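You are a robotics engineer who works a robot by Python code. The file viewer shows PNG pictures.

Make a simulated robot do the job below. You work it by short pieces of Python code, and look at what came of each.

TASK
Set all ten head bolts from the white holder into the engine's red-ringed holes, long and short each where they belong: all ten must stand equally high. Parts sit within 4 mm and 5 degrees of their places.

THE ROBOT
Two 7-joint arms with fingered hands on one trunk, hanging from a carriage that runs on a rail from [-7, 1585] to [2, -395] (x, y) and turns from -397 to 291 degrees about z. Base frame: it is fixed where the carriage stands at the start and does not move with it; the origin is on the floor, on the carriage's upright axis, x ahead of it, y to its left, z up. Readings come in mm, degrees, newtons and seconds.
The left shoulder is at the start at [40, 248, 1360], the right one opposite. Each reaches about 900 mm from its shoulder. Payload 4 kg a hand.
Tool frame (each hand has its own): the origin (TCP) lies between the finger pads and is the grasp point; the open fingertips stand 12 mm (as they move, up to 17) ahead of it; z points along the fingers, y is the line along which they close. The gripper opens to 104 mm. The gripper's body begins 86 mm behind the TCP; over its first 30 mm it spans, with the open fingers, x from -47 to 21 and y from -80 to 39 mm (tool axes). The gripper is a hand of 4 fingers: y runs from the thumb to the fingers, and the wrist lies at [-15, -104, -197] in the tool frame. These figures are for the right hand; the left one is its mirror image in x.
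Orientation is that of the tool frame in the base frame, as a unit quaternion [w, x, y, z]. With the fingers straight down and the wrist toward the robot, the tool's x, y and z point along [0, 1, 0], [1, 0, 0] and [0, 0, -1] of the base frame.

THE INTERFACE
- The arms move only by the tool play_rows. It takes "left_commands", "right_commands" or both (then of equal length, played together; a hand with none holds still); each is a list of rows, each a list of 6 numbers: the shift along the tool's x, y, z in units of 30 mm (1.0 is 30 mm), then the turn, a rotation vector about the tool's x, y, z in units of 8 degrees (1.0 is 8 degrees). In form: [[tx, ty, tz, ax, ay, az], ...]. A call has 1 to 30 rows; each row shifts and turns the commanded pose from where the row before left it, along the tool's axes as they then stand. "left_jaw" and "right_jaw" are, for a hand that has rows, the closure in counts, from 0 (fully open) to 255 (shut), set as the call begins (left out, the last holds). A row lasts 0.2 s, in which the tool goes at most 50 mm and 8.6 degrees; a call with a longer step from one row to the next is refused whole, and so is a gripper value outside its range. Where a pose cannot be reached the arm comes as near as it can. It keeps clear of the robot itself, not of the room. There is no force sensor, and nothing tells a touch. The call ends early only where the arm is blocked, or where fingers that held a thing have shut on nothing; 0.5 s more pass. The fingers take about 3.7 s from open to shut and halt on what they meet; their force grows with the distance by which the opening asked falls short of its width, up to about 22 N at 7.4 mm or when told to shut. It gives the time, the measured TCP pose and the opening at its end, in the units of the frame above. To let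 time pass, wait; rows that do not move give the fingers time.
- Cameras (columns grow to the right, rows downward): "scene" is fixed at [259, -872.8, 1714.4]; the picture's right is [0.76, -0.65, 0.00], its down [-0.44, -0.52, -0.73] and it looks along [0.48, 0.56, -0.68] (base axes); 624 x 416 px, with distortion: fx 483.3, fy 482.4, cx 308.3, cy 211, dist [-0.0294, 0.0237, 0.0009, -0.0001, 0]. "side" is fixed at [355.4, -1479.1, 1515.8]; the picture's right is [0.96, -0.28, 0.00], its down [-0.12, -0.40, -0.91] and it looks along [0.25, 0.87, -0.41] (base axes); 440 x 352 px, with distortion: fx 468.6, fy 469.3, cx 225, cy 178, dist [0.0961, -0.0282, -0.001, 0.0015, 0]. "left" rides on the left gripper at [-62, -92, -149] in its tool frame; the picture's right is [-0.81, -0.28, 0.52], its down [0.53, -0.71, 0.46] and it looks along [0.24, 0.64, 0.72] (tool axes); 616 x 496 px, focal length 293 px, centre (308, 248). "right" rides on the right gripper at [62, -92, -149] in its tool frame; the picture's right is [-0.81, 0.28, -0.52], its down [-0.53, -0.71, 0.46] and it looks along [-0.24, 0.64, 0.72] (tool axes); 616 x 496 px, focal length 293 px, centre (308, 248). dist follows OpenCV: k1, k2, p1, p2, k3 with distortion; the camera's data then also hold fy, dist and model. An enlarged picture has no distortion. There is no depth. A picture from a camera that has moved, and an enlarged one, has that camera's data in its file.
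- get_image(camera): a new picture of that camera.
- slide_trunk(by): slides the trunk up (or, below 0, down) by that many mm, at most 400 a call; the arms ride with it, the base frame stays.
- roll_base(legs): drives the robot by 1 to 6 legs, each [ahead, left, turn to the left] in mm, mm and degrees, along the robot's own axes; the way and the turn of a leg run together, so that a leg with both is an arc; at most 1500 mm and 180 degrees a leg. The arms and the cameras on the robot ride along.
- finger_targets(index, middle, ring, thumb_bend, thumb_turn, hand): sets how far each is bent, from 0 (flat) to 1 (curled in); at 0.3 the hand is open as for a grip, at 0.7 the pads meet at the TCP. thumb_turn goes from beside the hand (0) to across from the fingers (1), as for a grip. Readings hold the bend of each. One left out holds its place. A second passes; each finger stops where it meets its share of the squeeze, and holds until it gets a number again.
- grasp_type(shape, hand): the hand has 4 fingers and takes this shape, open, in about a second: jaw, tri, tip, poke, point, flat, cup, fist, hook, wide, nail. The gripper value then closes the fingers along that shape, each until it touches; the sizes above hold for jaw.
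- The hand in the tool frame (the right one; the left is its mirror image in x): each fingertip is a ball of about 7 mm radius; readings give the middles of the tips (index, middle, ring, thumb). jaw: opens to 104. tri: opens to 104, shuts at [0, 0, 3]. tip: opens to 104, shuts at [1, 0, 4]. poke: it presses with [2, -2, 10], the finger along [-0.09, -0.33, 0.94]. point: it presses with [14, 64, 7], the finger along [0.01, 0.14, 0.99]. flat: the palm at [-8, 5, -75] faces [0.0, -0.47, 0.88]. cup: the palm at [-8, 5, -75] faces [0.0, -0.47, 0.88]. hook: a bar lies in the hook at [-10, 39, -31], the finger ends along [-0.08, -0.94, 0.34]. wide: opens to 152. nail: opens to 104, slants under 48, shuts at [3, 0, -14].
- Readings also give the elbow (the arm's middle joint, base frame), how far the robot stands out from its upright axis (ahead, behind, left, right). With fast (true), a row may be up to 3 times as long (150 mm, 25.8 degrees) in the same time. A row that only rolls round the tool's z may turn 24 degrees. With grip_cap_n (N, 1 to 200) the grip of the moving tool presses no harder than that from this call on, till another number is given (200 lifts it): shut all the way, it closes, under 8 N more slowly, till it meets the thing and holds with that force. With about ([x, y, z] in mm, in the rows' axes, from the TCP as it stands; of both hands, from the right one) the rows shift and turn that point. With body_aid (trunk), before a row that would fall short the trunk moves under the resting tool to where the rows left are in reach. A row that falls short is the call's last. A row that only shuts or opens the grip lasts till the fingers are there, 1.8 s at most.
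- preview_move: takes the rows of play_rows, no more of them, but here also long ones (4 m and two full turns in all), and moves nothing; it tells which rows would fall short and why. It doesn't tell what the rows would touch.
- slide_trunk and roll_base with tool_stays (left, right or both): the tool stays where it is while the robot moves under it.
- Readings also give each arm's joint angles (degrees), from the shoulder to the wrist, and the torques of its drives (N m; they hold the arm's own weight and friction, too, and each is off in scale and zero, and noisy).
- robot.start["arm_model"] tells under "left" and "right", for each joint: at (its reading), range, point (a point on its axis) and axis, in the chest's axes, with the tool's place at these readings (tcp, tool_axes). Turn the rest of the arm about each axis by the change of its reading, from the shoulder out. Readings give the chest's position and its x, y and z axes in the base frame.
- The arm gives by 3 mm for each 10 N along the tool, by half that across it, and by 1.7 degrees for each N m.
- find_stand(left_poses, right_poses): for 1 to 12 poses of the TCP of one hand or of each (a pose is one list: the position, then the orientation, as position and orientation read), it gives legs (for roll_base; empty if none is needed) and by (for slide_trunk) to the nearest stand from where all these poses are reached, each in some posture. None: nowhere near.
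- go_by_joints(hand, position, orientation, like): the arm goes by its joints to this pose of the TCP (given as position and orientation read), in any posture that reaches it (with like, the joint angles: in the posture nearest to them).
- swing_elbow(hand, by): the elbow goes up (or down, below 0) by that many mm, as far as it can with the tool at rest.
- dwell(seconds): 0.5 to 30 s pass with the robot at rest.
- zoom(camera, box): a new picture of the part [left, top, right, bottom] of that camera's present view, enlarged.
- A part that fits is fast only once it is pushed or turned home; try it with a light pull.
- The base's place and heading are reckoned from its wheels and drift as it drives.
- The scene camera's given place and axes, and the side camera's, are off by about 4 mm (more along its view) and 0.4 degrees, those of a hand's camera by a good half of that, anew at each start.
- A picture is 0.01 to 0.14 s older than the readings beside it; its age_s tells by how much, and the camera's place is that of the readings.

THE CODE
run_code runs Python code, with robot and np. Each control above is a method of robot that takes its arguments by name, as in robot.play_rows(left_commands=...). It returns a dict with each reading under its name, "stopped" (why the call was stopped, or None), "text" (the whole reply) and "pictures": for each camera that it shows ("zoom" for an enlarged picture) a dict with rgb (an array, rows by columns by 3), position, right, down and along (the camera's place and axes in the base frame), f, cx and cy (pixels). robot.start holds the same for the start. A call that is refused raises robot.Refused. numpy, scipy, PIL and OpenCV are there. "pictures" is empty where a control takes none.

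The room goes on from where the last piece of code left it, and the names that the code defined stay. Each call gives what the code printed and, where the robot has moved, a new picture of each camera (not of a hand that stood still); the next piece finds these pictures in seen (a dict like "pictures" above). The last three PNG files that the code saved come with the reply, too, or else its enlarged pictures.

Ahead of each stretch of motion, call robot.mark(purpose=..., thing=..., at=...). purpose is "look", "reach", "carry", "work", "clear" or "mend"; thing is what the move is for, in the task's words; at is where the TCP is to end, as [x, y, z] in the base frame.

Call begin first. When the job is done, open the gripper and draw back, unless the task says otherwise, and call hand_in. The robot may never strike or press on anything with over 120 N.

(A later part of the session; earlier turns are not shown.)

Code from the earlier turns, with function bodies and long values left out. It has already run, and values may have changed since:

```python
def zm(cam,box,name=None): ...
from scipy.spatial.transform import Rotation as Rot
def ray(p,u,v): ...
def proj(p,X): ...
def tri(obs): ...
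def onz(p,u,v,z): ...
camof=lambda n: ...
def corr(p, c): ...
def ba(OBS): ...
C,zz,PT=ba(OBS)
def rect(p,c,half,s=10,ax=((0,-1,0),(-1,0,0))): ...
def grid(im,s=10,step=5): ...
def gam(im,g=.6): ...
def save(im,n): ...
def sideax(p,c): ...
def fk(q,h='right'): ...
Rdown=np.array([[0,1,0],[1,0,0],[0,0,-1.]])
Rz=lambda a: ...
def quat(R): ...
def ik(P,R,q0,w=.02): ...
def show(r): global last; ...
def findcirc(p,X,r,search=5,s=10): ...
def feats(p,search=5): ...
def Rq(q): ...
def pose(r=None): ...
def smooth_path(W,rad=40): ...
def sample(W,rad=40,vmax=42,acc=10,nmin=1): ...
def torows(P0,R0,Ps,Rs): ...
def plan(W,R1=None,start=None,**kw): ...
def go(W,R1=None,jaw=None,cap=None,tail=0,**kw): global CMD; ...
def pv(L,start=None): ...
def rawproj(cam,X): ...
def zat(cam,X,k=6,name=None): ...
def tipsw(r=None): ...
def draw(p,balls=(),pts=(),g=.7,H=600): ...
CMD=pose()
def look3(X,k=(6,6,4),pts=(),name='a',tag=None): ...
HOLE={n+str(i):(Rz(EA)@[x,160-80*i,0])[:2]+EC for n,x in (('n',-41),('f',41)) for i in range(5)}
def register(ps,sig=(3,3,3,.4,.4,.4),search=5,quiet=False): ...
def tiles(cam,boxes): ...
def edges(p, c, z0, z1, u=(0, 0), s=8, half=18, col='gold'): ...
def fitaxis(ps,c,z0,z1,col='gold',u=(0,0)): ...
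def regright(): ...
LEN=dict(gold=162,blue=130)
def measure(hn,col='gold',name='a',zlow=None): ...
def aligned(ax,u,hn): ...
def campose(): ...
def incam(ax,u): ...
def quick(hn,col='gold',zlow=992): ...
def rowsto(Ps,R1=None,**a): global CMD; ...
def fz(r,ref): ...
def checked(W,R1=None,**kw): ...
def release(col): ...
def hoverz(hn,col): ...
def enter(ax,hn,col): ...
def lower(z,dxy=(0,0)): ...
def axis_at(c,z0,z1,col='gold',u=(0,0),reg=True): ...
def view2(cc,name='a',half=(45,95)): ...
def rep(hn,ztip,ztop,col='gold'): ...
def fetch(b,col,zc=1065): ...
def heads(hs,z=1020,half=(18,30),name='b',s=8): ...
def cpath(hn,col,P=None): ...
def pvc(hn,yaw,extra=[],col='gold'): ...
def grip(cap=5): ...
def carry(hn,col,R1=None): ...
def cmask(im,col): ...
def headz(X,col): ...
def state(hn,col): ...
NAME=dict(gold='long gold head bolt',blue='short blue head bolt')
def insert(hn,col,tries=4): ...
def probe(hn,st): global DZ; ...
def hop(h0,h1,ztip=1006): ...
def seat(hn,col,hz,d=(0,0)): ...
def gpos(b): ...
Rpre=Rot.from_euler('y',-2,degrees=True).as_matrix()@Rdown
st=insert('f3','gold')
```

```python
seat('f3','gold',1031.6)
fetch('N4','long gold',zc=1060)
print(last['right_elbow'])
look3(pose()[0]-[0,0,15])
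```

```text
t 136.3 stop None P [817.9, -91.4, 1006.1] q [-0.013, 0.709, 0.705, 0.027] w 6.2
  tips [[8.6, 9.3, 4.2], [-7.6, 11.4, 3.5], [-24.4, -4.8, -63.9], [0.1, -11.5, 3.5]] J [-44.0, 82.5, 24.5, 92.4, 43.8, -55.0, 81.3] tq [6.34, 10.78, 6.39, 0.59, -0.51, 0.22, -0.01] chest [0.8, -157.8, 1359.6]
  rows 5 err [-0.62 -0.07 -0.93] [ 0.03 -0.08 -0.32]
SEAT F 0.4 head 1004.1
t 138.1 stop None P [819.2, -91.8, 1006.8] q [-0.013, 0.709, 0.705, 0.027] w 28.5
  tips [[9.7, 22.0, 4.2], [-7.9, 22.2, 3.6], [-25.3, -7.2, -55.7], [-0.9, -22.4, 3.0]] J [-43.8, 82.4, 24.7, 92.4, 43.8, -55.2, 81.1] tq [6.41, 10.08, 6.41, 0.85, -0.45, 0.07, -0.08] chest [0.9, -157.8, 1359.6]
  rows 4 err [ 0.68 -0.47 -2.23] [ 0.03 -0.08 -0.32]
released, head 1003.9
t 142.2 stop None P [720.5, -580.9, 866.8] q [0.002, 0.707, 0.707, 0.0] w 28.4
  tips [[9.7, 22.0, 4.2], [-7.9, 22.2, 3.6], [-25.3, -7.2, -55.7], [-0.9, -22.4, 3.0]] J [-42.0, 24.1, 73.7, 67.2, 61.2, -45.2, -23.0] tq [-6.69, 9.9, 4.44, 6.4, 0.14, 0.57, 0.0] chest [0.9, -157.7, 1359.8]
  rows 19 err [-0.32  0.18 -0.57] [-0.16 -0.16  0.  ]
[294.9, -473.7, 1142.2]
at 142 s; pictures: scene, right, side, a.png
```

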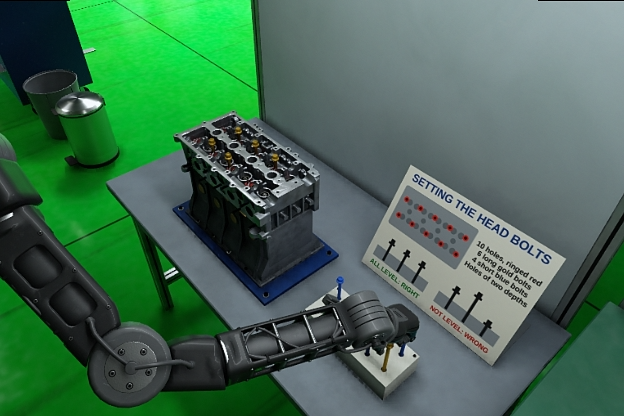

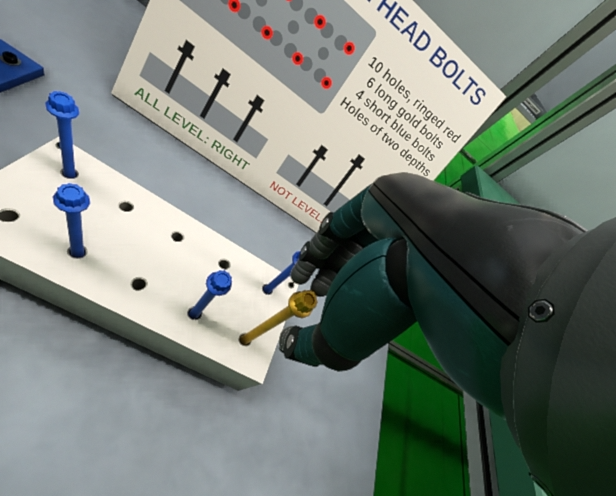

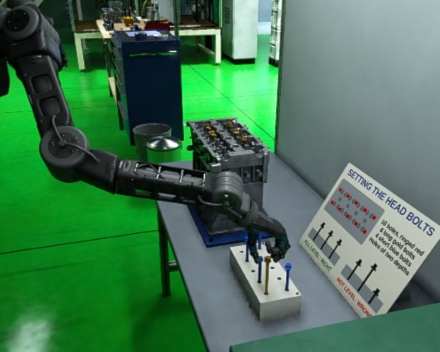

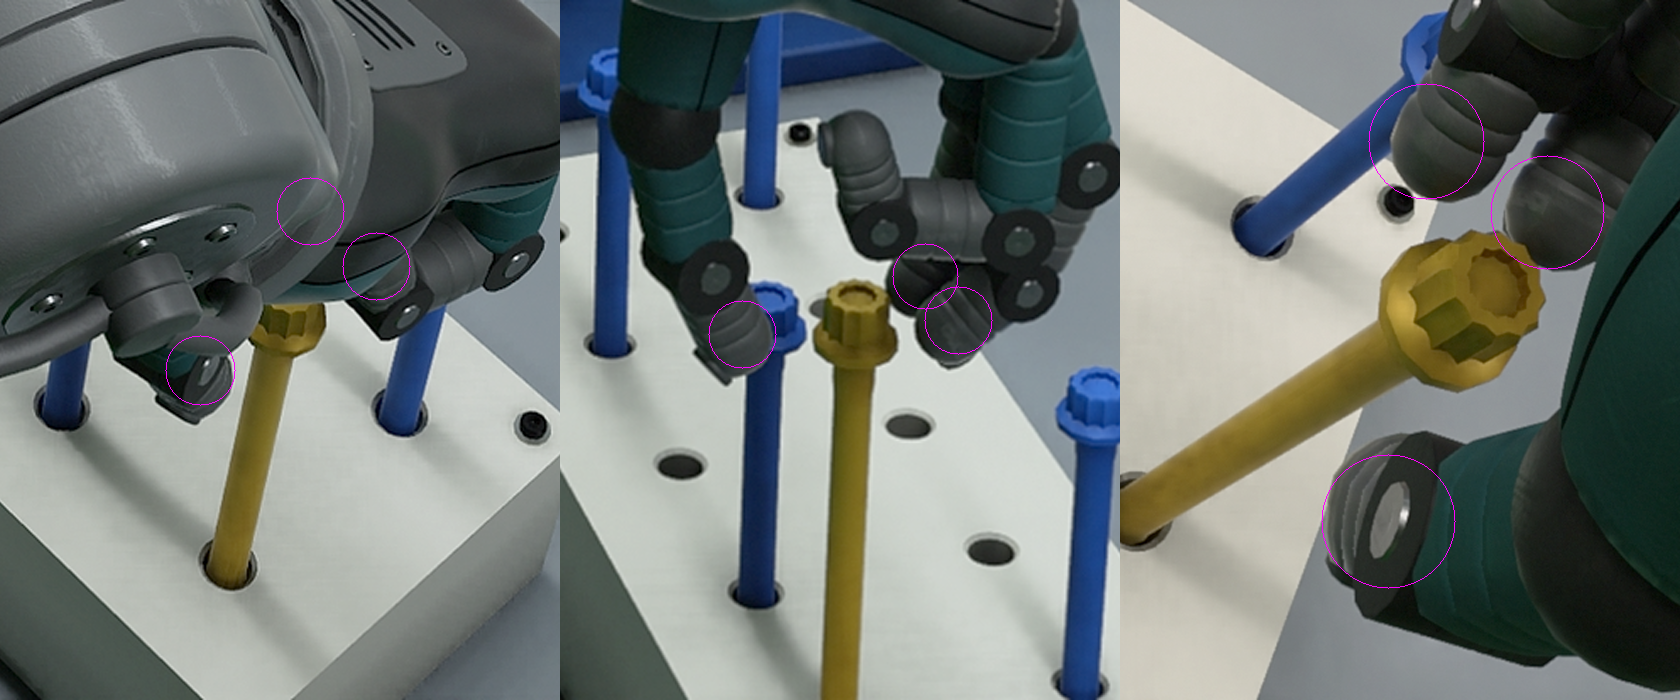

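```python
OFF=np.array([2.2,-.8])
Rpre=Rot.from_euler('y',-1.5,degrees=True).as_matrix()@Rdown
grip();carry('n3','gold',Rpre)
st=insert('n3','gold')
if st: k=probe('n3',st);view2(np.r_[HOLE['n3'],1020],'b',half=(45,50))
```

```text
t 144.5 stop None P [721.5, -582.7, 867.5] q [0.003, 0.707, 0.707, 0.0] w 9.1
  tips [[9.0, 9.3, 3.3], [-8.3, 10.0, 3.7], [-24.7, -6.1, -62.7], [0.4, -11.8, 2.0]] J [-42.0, 24.1, 73.8, 67.2, 61.3, -45.1, -23.2] tq [-6.67, 8.58, 3.56, 4.84, 0.06, 0.12, -0.06] chest [1.2, -157.9, 1359.9]
t 150.0 stop None P [738.4, -91.9, 1139.7] q [0.01, 0.706, 0.708, 0.008] w 4.8
  tips [[9.0, 7.2, 3.4], [-7.8, 11.2, 3.9], [-25.7, -5.6, -64.4], [-0.9, -11.8, 3.0]] J [-34.9, 66.9, 43.7, 116.0, 39.3, -89.6, 66.9] tq [5.26, 10.18, 6.53, 2.58, -0.53, 0.23, -0.08] chest [0.8, -157.8, 1359.5]
  rows 23 err [ 1.66 -0.55 -3.3 ] [-0.16  0.04  0.16]
  reg n 40 c [-1.6   1.16  1.   -0.13 -0.06 -0.01] med 0.08
  axis fit [(11, -0.68, 0.29), (123, 0.04, 0.11), (93, 0.02, 0.1)]
  head-hole [-2.14  0.5 ] tip-hole [-1.25 -1.64] tilt [-0.32  0.76] head-TCP [-1.6   0.26]
  head z 1137.6 cmd z 1143.0
t 151.3 stop None P [738.5, -89.1, 1121.7] q [0.01, 0.706, 0.708, 0.008] w 4.8
  tips [[9.0, 7.2, 3.4], [-7.8, 11.2, 3.9], [-25.7, -5.6, -64.4], [-0.9, -11.8, 3.0]] J [-35.0, 66.8, 41.1, 115.1, 38.1, -87.4, 68.2] tq [5.29, 10.97, 6.4, 2.79, -0.7, 0.31, -0.01] chest [0.8, -157.8, 1359.5]
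  rows 5 err [ 0.64  0.75 -2.66] [-0.16  0.04  0.16]
  reg n 39 c [ 0.15  0.44 -0.57 -0.13 -0.    0.02] med 0.07
  axis fit [(7, -0.52, 0.38), (107, 0.03, 0.15), (88, 0.02, 0.09)]
  head-hole [0.17 2.16] tip-hole [ 1.06 -0.37] tilt [-0.31  0.9 ] head-TCP [ 0.61 -0.89]
  head z 1121.7 cmd z 1124.4
entered? F -0.4 e [ 1.05 -0.35] tip z 959.6692486735758
NOT IN
at 151 s; pictures: scene, right, side, a.png
```

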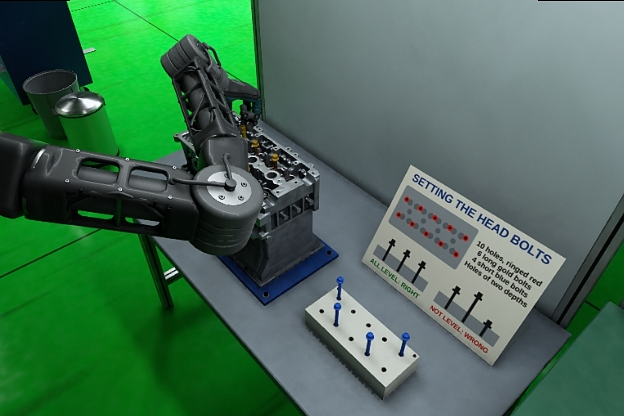

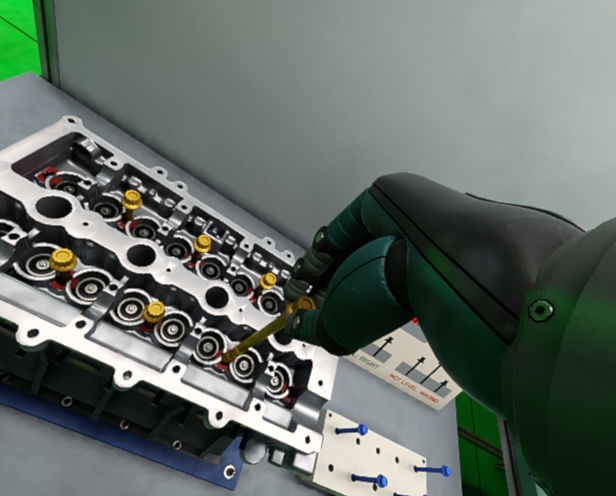

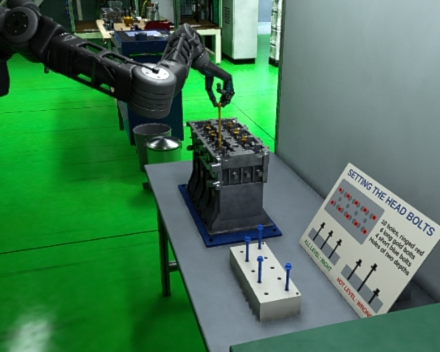

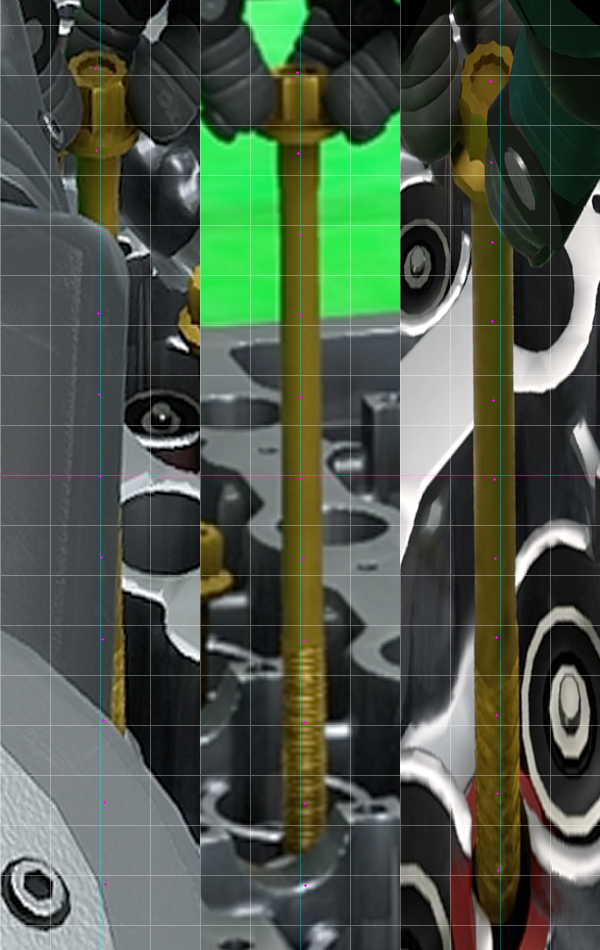

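```python
ax,u,hz=state('n3','gold')
k=probe('n3',(ax,u,hz-.8));view2(np.r_[HOLE['n3'],1020],'b',half=(45,50))
```

```text
reg n 40 c [ 0.18  0.42 -0.56 -0.13 -0.01  0.02] med 0.08
  axis fit [(8, -0.51, 0.37), (107, 0.04, 0.15), (88, 0.02, 0.09)]
  head-hole [0.17 2.16] tip-hole [ 1.06 -0.37] tilt [-0.31  0.89] head-TCP [ 0.62 -0.89]
  head z 1121.8 cmd z 1124.4
t 153.4 stop None P [739.6, -90.0, 1032.5] q [0.01, 0.706, 0.708, 0.009] w 5.0
  tips [[9.0, 7.2, 3.4], [-9.1, 10.2, 3.5], [-25.7, -5.6, -64.4], [0.7, -12.2, 3.3]] J [-36.5, 65.3, 29.7, 111.2, 31.4, -76.6, 74.5] tq [4.5, 9.88, 6.32, 3.28, -0.71, 0.21, -0.07] chest [0.8, -157.7, 1359.3]
  rows 9 err [ 1.89  1.57 -2.19] [-0.08 -0.04  0.16]
F at 1034.6890411905283 0.5454459366271566
PROBE n3 F 0.5 head z 1031.8 deep
at 153 s; pictures: scene, right, side, a.png, b.png
```

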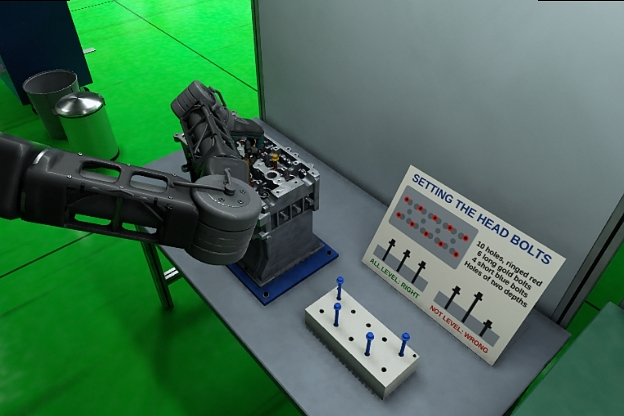

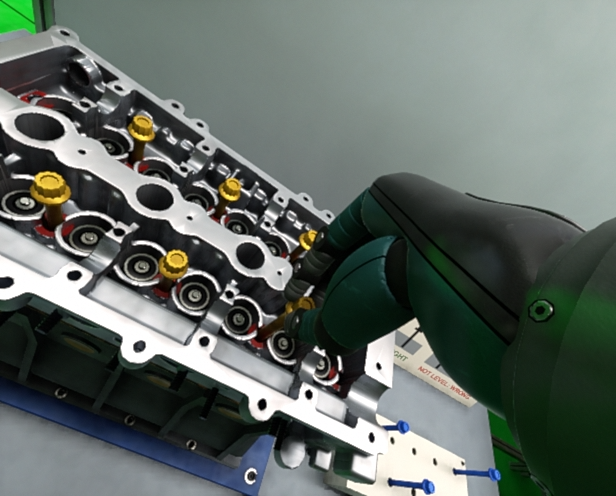

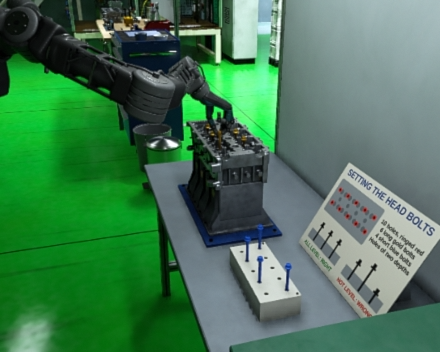

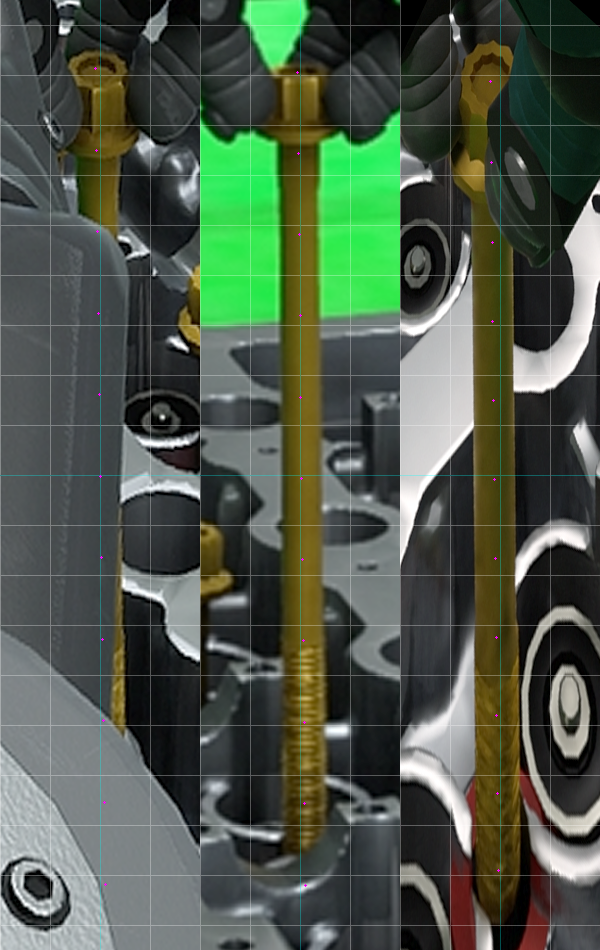

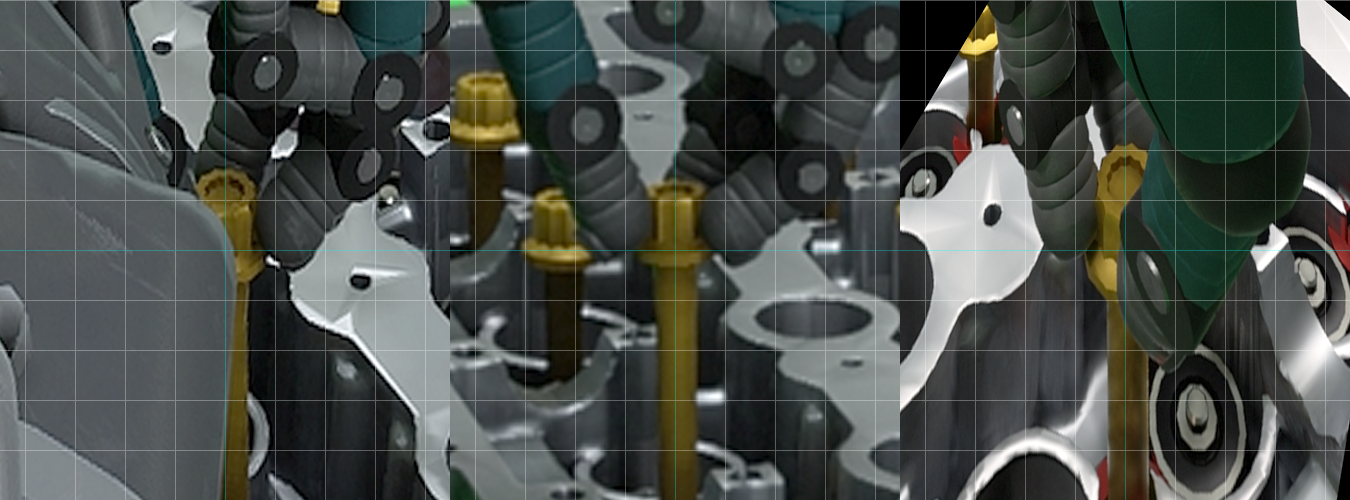

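```python
seat('n3','gold',1031.8)
fetch('F0','short blue',zc=1060)
print(last['right_elbow'])
look3(pose()[0]-[0,0,15])
heads(['f1','f2','f3','n1','n2','n3'],1000,half=(15,15))
def cpath(hn,col,P=None):
    P=CMD[0] if P is None else P
    h=HOLE[hn]-OFF;zt=1028+LEN[col];tg=np.r_[h,hoverz(hn,col)+3]
    return [(P[0],P[1],P[2]+150),((P[0]+2*h[0])/3,-290,zt),(h[0],h[1],zt),tg],[85,55,25]
for hn in ('f0','n0'):
    for yaw in (0,15,30): print(hn,yaw,pvc(hn,yaw,col='blue'))
```

```text
t 154.9 stop None P [738.2, -91.4, 1006.1] q [0.01, 0.706, 0.708, 0.009] w 5.0
  tips [[9.0, 7.2, 3.4], [-9.1, 10.2, 3.5], [-25.7, -5.6, -64.4], [-1.2, -11.8, 3.0]] J [-36.3, 66.0, 25.3, 109.3, 29.7, -73.2, 77.5] tq [4.73, 10.32, 5.85, 3.3, -0.59, 0.07, -0.04] chest [0.7, -157.8, 1359.8]
  rows 5 err [ 0.49  0.17 -1.09] [-0.08 -0.04  0.16]
SEAT F 0.9 head 1003.8
t 156.9 stop None P [739.6, -91.9, 1007.7] q [0.01, 0.706, 0.708, 0.008] w 27.8
  tips [[9.1, 21.3, 4.7], [-9.3, 21.2, 4.8], [-25.3, -6.4, -55.7], [0.2, -23.0, 3.4]] J [-36.3, 65.9, 25.7, 109.3, 29.9, -73.4, 77.1] tq [4.07, 9.83, 6.09, 3.48, -0.49, 0.06, -0.06] chest [0.7, -157.8, 1359.8]
  rows 4 err [ 1.89 -0.33 -1.49] [-0.16  0.04  0.16]
released, head 1005.1
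t 160.4 stop None P [778.1, -383.1, 833.8] q [0.002, 0.708, 0.707, 0.0] w 27.8
  tips [[9.1, 21.3, 4.7], [-9.3, 21.2, 4.8], [-25.3, -6.4, -55.7], [0.2, -23.0, 3.4]] J [-38.3, 32.9, 46.3, 77.5, 36.1, -39.7, 22.7] tq [-2.02, 10.7, 4.92, 5.96, -0.13, 0.58, -0.06] chest [0.7, -157.8, 1359.7]
  rows 16 err [ 2.02 -1.73 -1.23] [-0.16 -0.16 -0.08]
[342.7, -459.4, 1143.5]
f0 0 every row is in reach /23
f0 15 every row is in reach /23
f0 30 every row is in reach /23
n0 0 every row is in reach /23
n0 15 every row is in reach /23
n0 30 every row is in reach /23
at 160 s; pictures: scene, right, side, a.png, b.png
```

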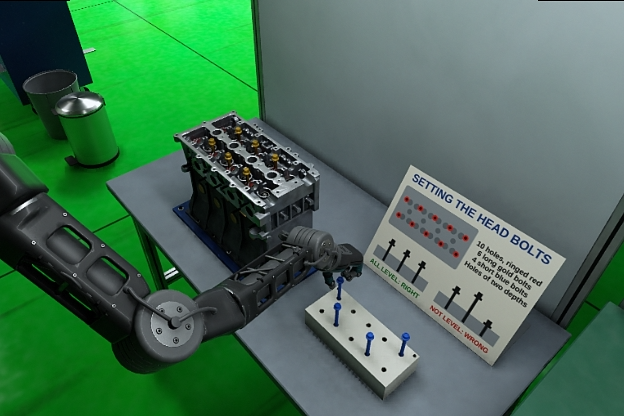

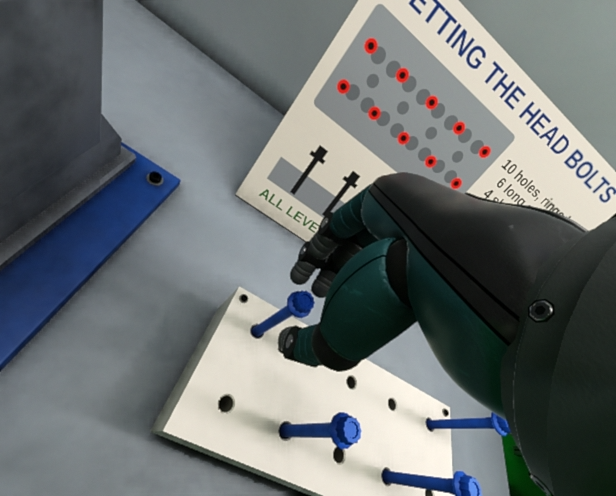

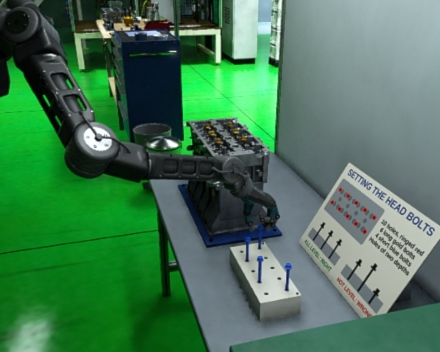

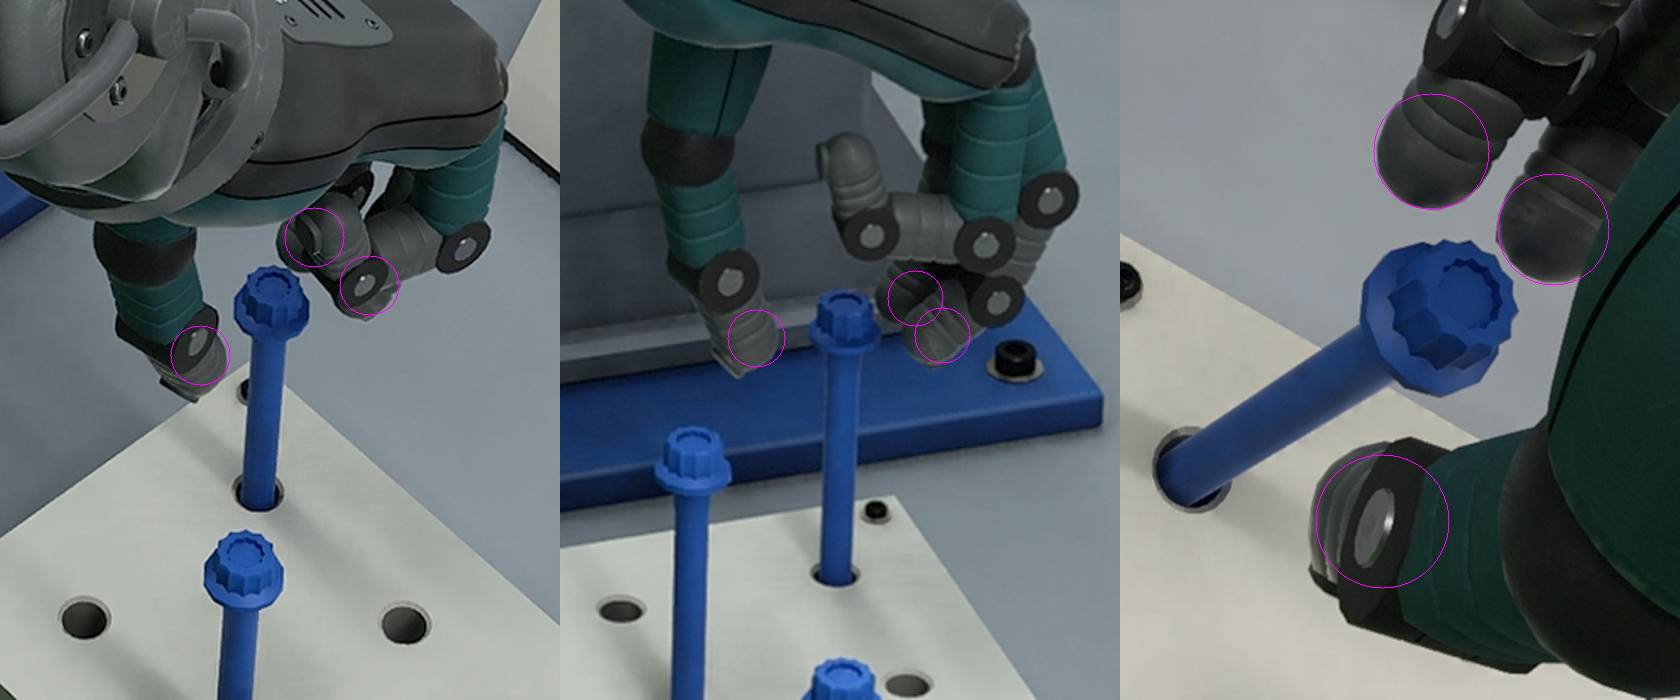

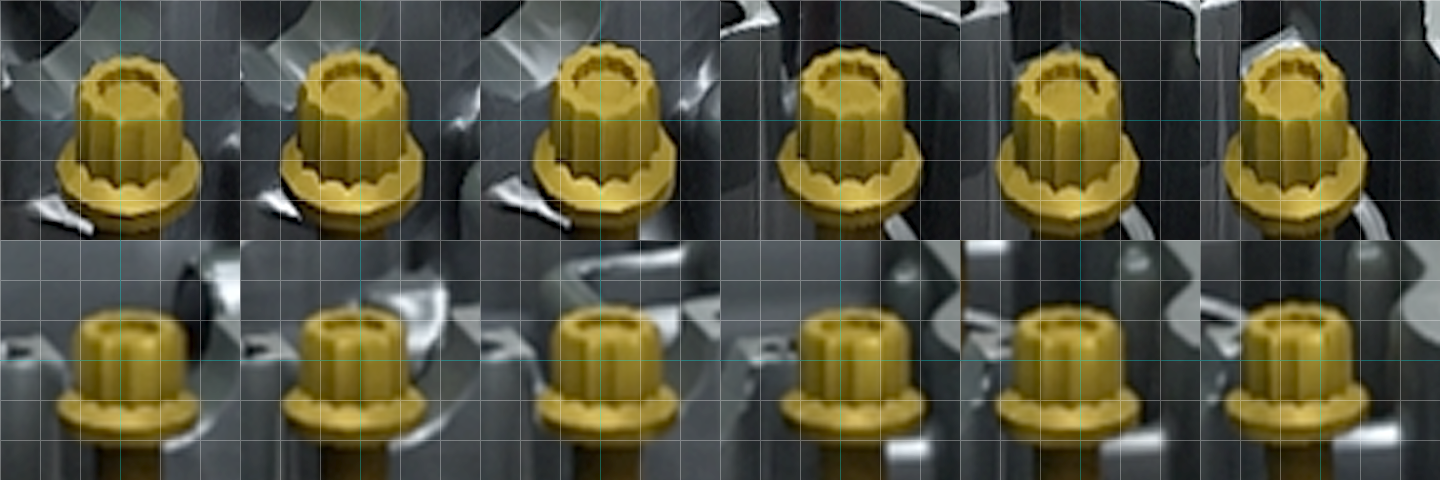

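```python
def insert(hn,col,tries=4):
    L=LEN[col];ax,u,hz=state(hn,col)
    robot.mark(purpose='carry',thing=NAME[col]+' into the red-ringed hole',at=[*(HOLE[hn]-OFF).tolist(),956.+L])
    for i in range(tries):
        e=ax(hz-L)[:2]-HOLE[hn];t=np.degrees(np.linalg.norm(u))
        if np.linalg.norm(e)<3 and t<1.5 and hz-L<979: break
        if t>9 or i==tries-1: print('NOT ALIGNED');return None
        P1,R1=aligned(ax,u,hn);P1[2]-=hz-L-973
        if hz-L>985:   # beside the end wall: get over the hole before sinking below the top face
            global CMD
            P0,R0=CMD;rv=Rot.from_matrix(R0.T@R1).as_rotvec();fa=[.4,.85,1,1,1];fb=[.03,.15,.45,.8,1]
            Ps=[P0+(P1-P0)*[a,a,b] for a,b in zip(fa,fb)];Rs=[R0@Rot.from_rotvec(rv*a).as_matrix() for a in fa]
            r=robot.play_rows(right_commands=torows(P0,R0,Ps,Rs));CMD=(Ps[-1],Rs[-1]);show(r)
        else: go([P1],R1,acc=6,nmin=3)
        ax,u,hz=state(hn,col)
    P1=CMD[0]-np.r_[.9*e,0];D=hz-L-955.5;ref=last
    r=rowsto([P1-[0,0,D*d] for d in (.05,.22,.48,.75,1)]);f=fz(r,ref)
    ax,u,hz=state(hn,col);e=ax(961)[:2]-HOLE[hn];print('entered? F',round(f,1),'e',e,'tip z',hz-L)
    if np.linalg.norm(e)>2.7 or f>2.5 or hz-L>959.3: print('NOT IN');return None
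    return ax,u,hz
OFF=np.array([3.3,.8])
grip();carry('f0','blue',Rpre)
st=insert('f0','blue')
```

```text
t 161.9 stop None P [776.5, -381.3, 833.8] q [0.001, 0.708, 0.707, 0.0] w 8.5
  tips [[9.4, 11.0, 4.4], [-8.7, 11.2, 3.6], [-25.0, -7.6, -60.4], [-0.1, -13.3, 3.2]] J [-38.4, 32.8, 46.3, 77.7, 36.0, -39.7, 22.8] tq [-2.39, 10.23, 4.75, 5.66, -0.1, 0.42, -0.05] chest [0.7, -157.8, 1359.7]
t 167.4 stop None P [819.0, 147.5, 1123.3] q [0.011, 0.709, 0.705, 0.007] w 6.0
  tips [[7.2, 8.5, 3.9], [-8.8, 9.3, 3.8], [-24.4, -4.1, -63.2], [0.2, -11.6, 3.2]] J [-63.6, 132.7, 33.5, 65.4, 81.3, -56.8, 85.0] tq [15.62, 5.18, 4.45, -5.28, -0.52, 0.1, -0.08] chest [0.7, -157.8, 1360.0]
  rows 25 err [ 1.85  0.28 -4.7 ] [-0.32  0.04 -0.33]
  reg n 29 c [-0.83  1.5   0.56  0.06  0.16  0.09] med 0.08
  axis fit [(102, -0.05, 0.05), (102, 0.04, 0.05), (82, 0.0, 0.1)]
  head-hole [-0.01 -1.26] tip-hole [-1.66 -3.25] tilt [0.73 0.87] head-TCP [ 1.44 -0.74]
  head z 1121.5 cmd z 1128.0
t 168.7 stop None P [818.9, 147.4, 1107.2] q [0.01, 0.709, 0.705, 0.016] w 4.5
  tips [[9.5, 8.0, 3.4], [-9.3, 9.9, 3.8], [-24.4, -4.1, -63.2], [0.2, -12.0, 2.9]] J [-65.0, 132.6, 32.9, 66.2, 79.4, -54.5, 88.2] tq [15.82, 4.91, 4.17, -5.14, -0.61, 0.11, -0.01] chest [0.6, -157.8, 1360.0]
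  reg n 28 c [-0.07  1.28  0.8   0.07  0.11  0.1 ] med 0.09
  axis fit [(92, -0.02, 0.05), (93, 0.02, 0.04), (80, 0.01, 0.11)]
  head-hole [-0.29 -0.77] tip-hole [ 0.3  -0.02] tilt [-0.26 -0.33] head-TCP [ 1.26 -0.15]
  head z 1104.7 cmd z 1109.5
t 170.1 stop None P [818.7, 149.7, 1087.9] q [0.009, 0.709, 0.705, 0.017] w 5.1
  tips [[9.5, 8.0, 3.4], [-9.3, 9.9, 3.8], [-24.4, -4.1, -63.2], [0.1, -11.0, 3.4]] J [-66.8, 134.1, 30.8, 65.2, 80.3, -51.8, 90.0] tq [15.71, 4.33, 4.02, -5.35, -0.51, -0.06, -0.07] chest [1.1, -156.9, 1359.9]
  rows 5 err [ 1.83  1.21 -2.43] [-0.22  0.12 -0.32]
  reg n 25 c [-0.77  2.02  0.75  0.08  0.22  0.08] med 0.07
  axis fit [(73, 0.02, 0.06), (73, -0.02, 0.05), (65, 0.01, 0.08)]
  head-hole [-0.41  0.1 ] tip-hole [-1.99  0.82] tilt [ 0.7  -0.32] head-TCP [ 1.33 -1.58]
  head z 1084.7 cmd z 1090.3
entered? F 0.6 e [-1.96  0.8 ] tip z 954.6913029833456
at 170 s; pictures: scene, right, side, a.png
```

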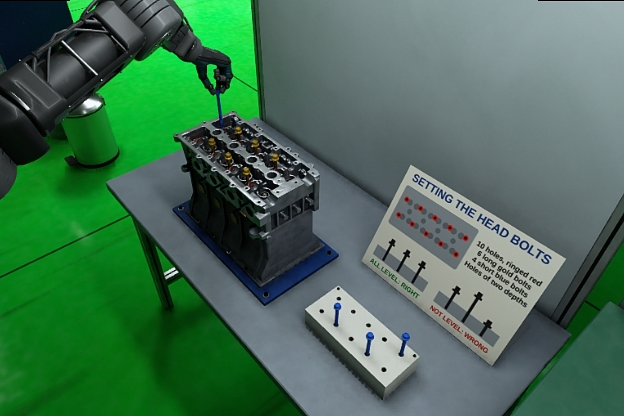

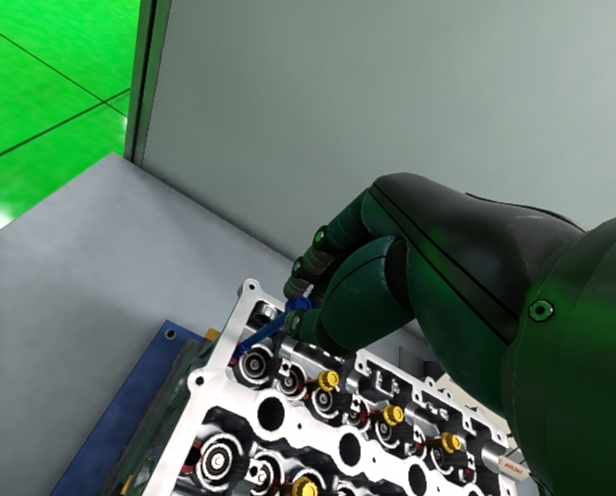

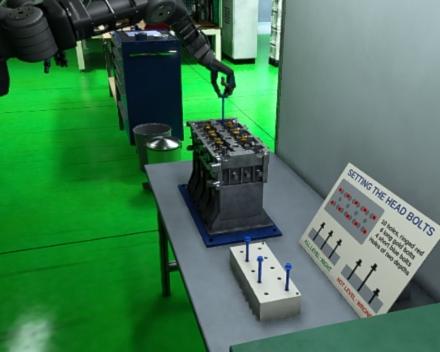

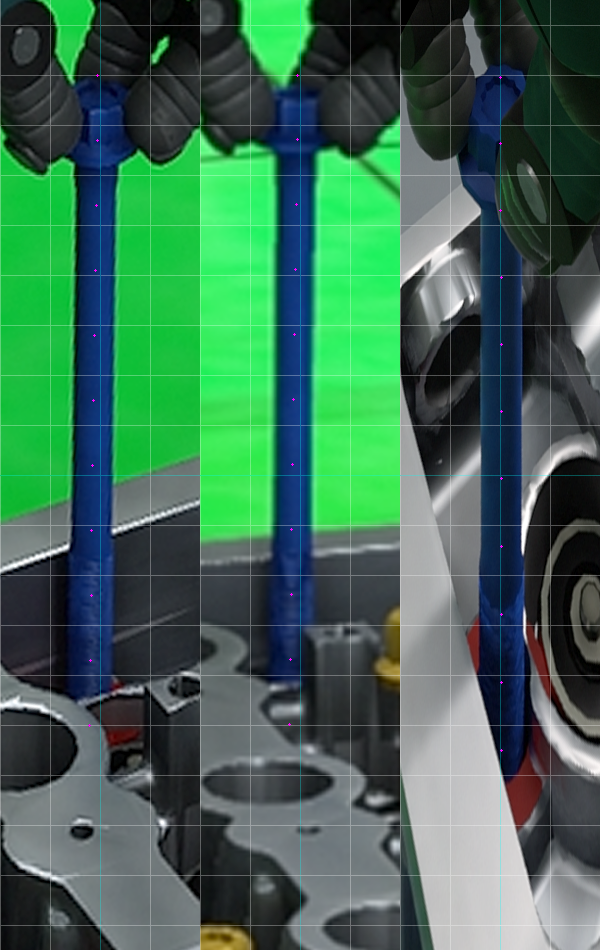

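```python
ax,u,hz=st;P=CMD[0];z=P[2]-(hz-1004.3)
for yaw in (0,10,20,30):
    rows,end=plan([np.r_[P[:2]+[.8,0],z-3]],Rz(yaw)@CMD[1],acc=7,vmax=18)
    print(yaw,robot.preview_move(right_commands=rows)['text'])
```

```text
0 right hand would fall short: row 4, 5, 6 (row 4: joint 1, 2 at its end (1 is at the shoulder); short by 10.0 mm and 0.0 degrees; another posture of the arm reaches the last pose; with body_aid the robot looks for a place from which the rows are in reach)
right fingertips at the last pose, as now bent (base frame): [[828.0, 157.0, 1001.0], [830.0, 139.0, 1000.0], [813.0, 123.0, 1068.0], [809.0, 148.0, 1001.0]]
10 right hand would fall short: row 5, 6 (row 5: joint 1, 2 at its end (1 is at the shoulder); short by 19.0 mm and 2.0 degrees; another posture of the arm reaches the last pose; with body_aid the robot looks for a place from which the rows are in reach)
right fingertips at the last pose, as now bent (base frame): [[826.0, 159.0, 1000.0], [831.0, 141.0, 1000.0], [818.0, 122.0, 1068.0], [809.0, 146.0, 1001.0]]
20 right hand would fall short: row 5, 6, 7 (row 5: joint 1, 2 at its end (1 is at the shoulder); short by 11.0 mm and 3.0 degrees; another posture of the arm reaches the last pose; with body_aid the robot looks for a place from which the rows are in reach)
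right fingertips at the last pose, as now bent (base frame): [[824.0, 160.0, 1000.0], [832.0, 143.0, 1000.0], [822.0, 122.0, 1068.0], [809.0, 145.0, 1001.0]]
30 right hand would fall short: row 5, 6 (row 5: joint 1, 2 at its end (1 is at the shoulder); short by 6.0 mm and 2.0 degrees; another posture of the arm reaches the last pose; with body_aid the robot looks for a place from which the rows are in reach)
right fingertips at the last pose, as now bent (base frame): [[822.0, 160.0, 1000.0], [833.0, 146.0, 1000.0], [827.0, 123.0, 1068.0], [810.0, 143.0, 1001.0]]
at 170 s; pictures: scene, side
```

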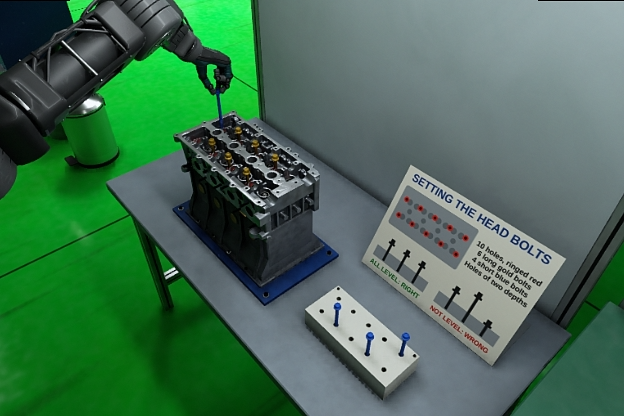

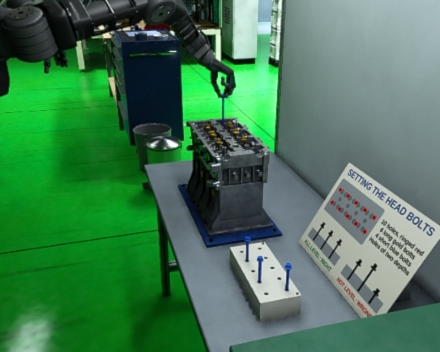

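```python
robot.mark(purpose='carry',thing='short blue head bolt down to the bottom of its hole',at=[float(CMD[0][0]),float(CMD[0][1]),1008.])
ref=last
r=robot.slide_trunk(by=-78);show(r);print(fz(r,ref))
CMD=(CMD[0]-[0,0,78],CMD[1]);print(pose()[0]-CMD[0])
print(headz(np.r_[HOLE['f0'],1006],'blue'))
view2(np.r_[HOLE['f0'],1005],'b',half=(45,40))
```

```text
t 171.6 stop None P [820.2, 148.2, 1010.9] q [0.009, 0.709, 0.705, 0.017] w 5.9
  tips [[9.5, 8.0, 3.4], [-9.3, 9.1, 4.7], [-24.4, -4.1, -63.2], [2.0, -10.7, 2.4]] J [-66.4, 134.1, 30.5, 65.3, 80.5, -51.9, 89.8] tq [15.56, 4.8, 4.17, -5.62, -0.45, 0.08, -0.01] chest [1.0, -157.3, 1281.4]
-0.3750238211267965
[ 3.33 -0.29 -1.43]
1008.601240689731
at 172 s; pictures: scene, right, left, side, b.png
```

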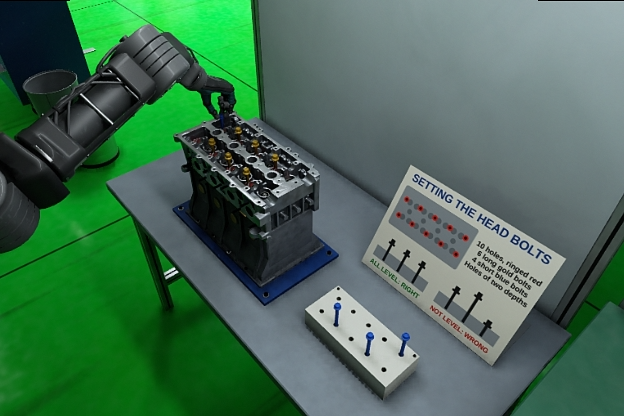

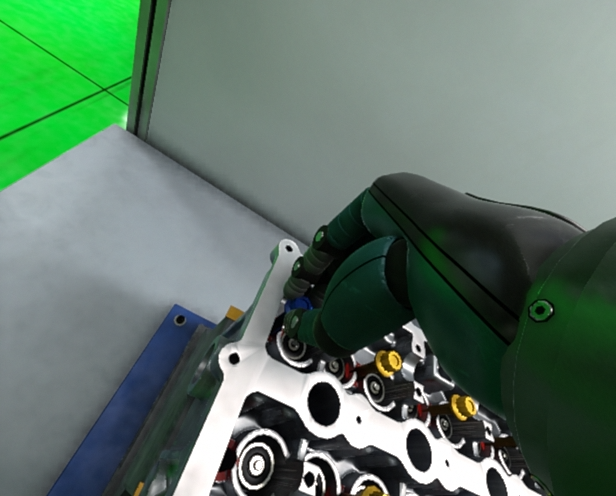

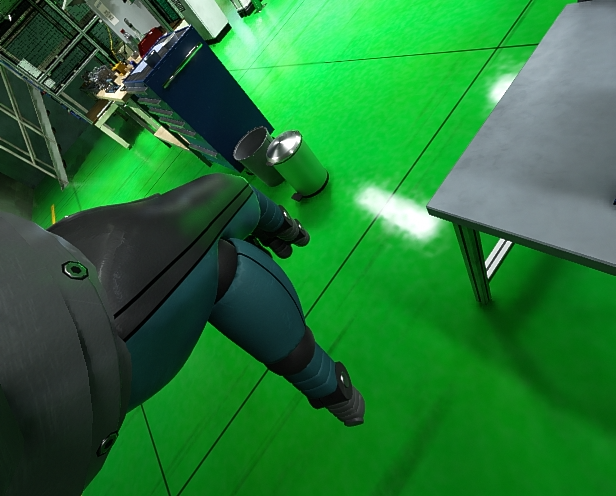

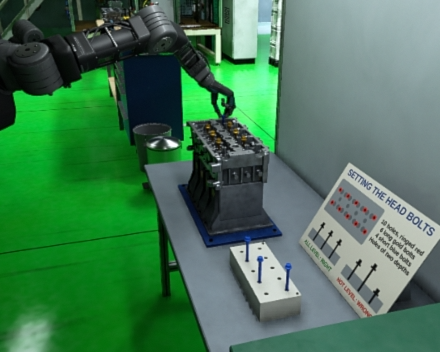

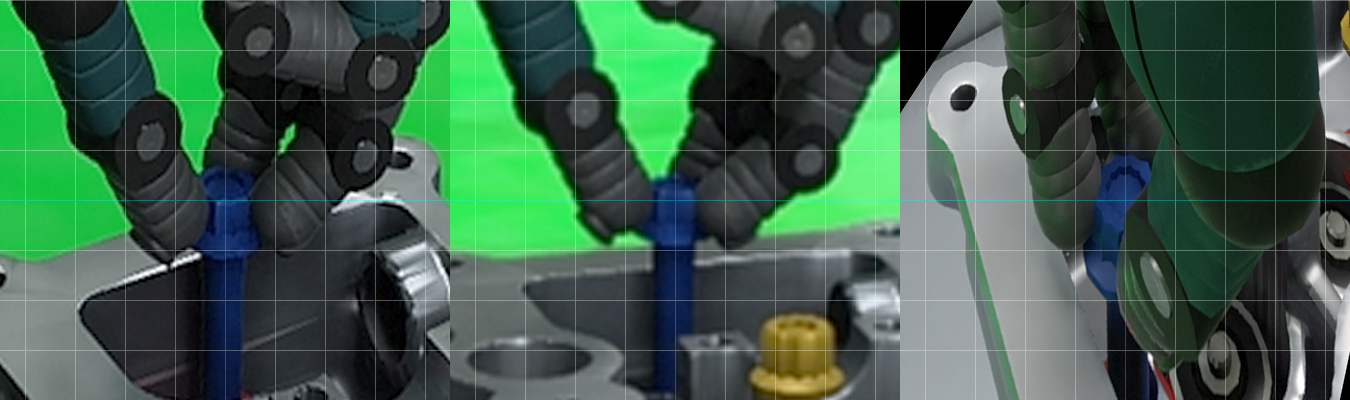

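```python
seat('f0','blue',1008.6)
fetch('N1','short blue',zc=1060)
print(last['right_elbow'])
look3(pose()[0]-[0,0,15])
def pvc(hn,yaw,col='blue'):
    W,rad=cpath(hn,col);rows,end=plan(W,Rz(yaw)@Rpre,rad=rad,acc=7,vmax=42)
    Ps=[np.r_[end[0][:2],z] for z in np.linspace(end[0][2],1000,31-len(rows))[1:]]
    return robot.preview_move(right_commands=rows+torows(*end,Ps,[end[1]]*len(Ps)))['text'].split('\n')[0][:150]+' /%d'%len(rows)
for yaw in (0,15): print(yaw,pvc('n0',yaw))
```

```text
t 172.4 stop None P [819.0, 149.5, 1007.1] q [0.01, 0.709, 0.705, 0.018] w 6.1
  tips [[9.5, 8.0, 3.4], [-9.3, 9.1, 4.7], [-24.4, -4.1, -63.2], [1.1, -12.3, 1.8]] J [-66.5, 134.8, 29.2, 65.2, 81.1, -51.0, 90.3] tq [14.48, 4.01, 3.69, -4.24, -0.32, 0.0, -0.04] chest [1.3, -157.3, 1281.7]
  rows 2 err [ 2.13  1.01 -0.93] [-0.22 -0.04 -0.32]
SEAT F 2.6 head 1004.7
t 174.2 stop None P [819.4, 149.5, 1006.8] q [0.009, 0.709, 0.705, 0.017] w 30.3
  tips [[8.2, 20.4, 4.3], [-9.0, 22.3, 4.4], [-24.8, -6.7, -55.6], [1.0, -22.5, 2.8]] J [-66.5, 134.9, 29.3, 65.1, 81.4, -51.0, 90.2] tq [15.77, 3.89, 3.51, -5.1, -0.52, -0.09, -0.03] chest [1.0, -157.4, 1281.6]
  rows 4 err [ 2.53  1.01 -3.23] [-0.22  0.12 -0.32]
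released, head 1003.1
t 179.4 stop None P [722.5, -432.5, 832.1] q [0.004, 0.706, 0.708, -0.002] w 30.3
  tips [[8.2, 20.4, 4.3], [-9.0, 22.3, 4.4], [-24.8, -6.7, -55.6], [1.0, -22.5, 2.8]] J [-39.3, 17.7, 66.1, 95.6, 38.2, -54.8, 6.1] tq [-4.11, 8.9, 4.57, 7.17, -0.09, 0.59, -0.03] chest [0.9, -157.4, 1281.9]
  rows 22 err [ 2.56 -0.93 -2.93] [-0.49 -0.16  0.16]
[263.3, -455.8, 1042.1]
0 every row is in reach /26
15 every row is in reach /26
at 179 s; pictures: scene, right, side, a.png
```

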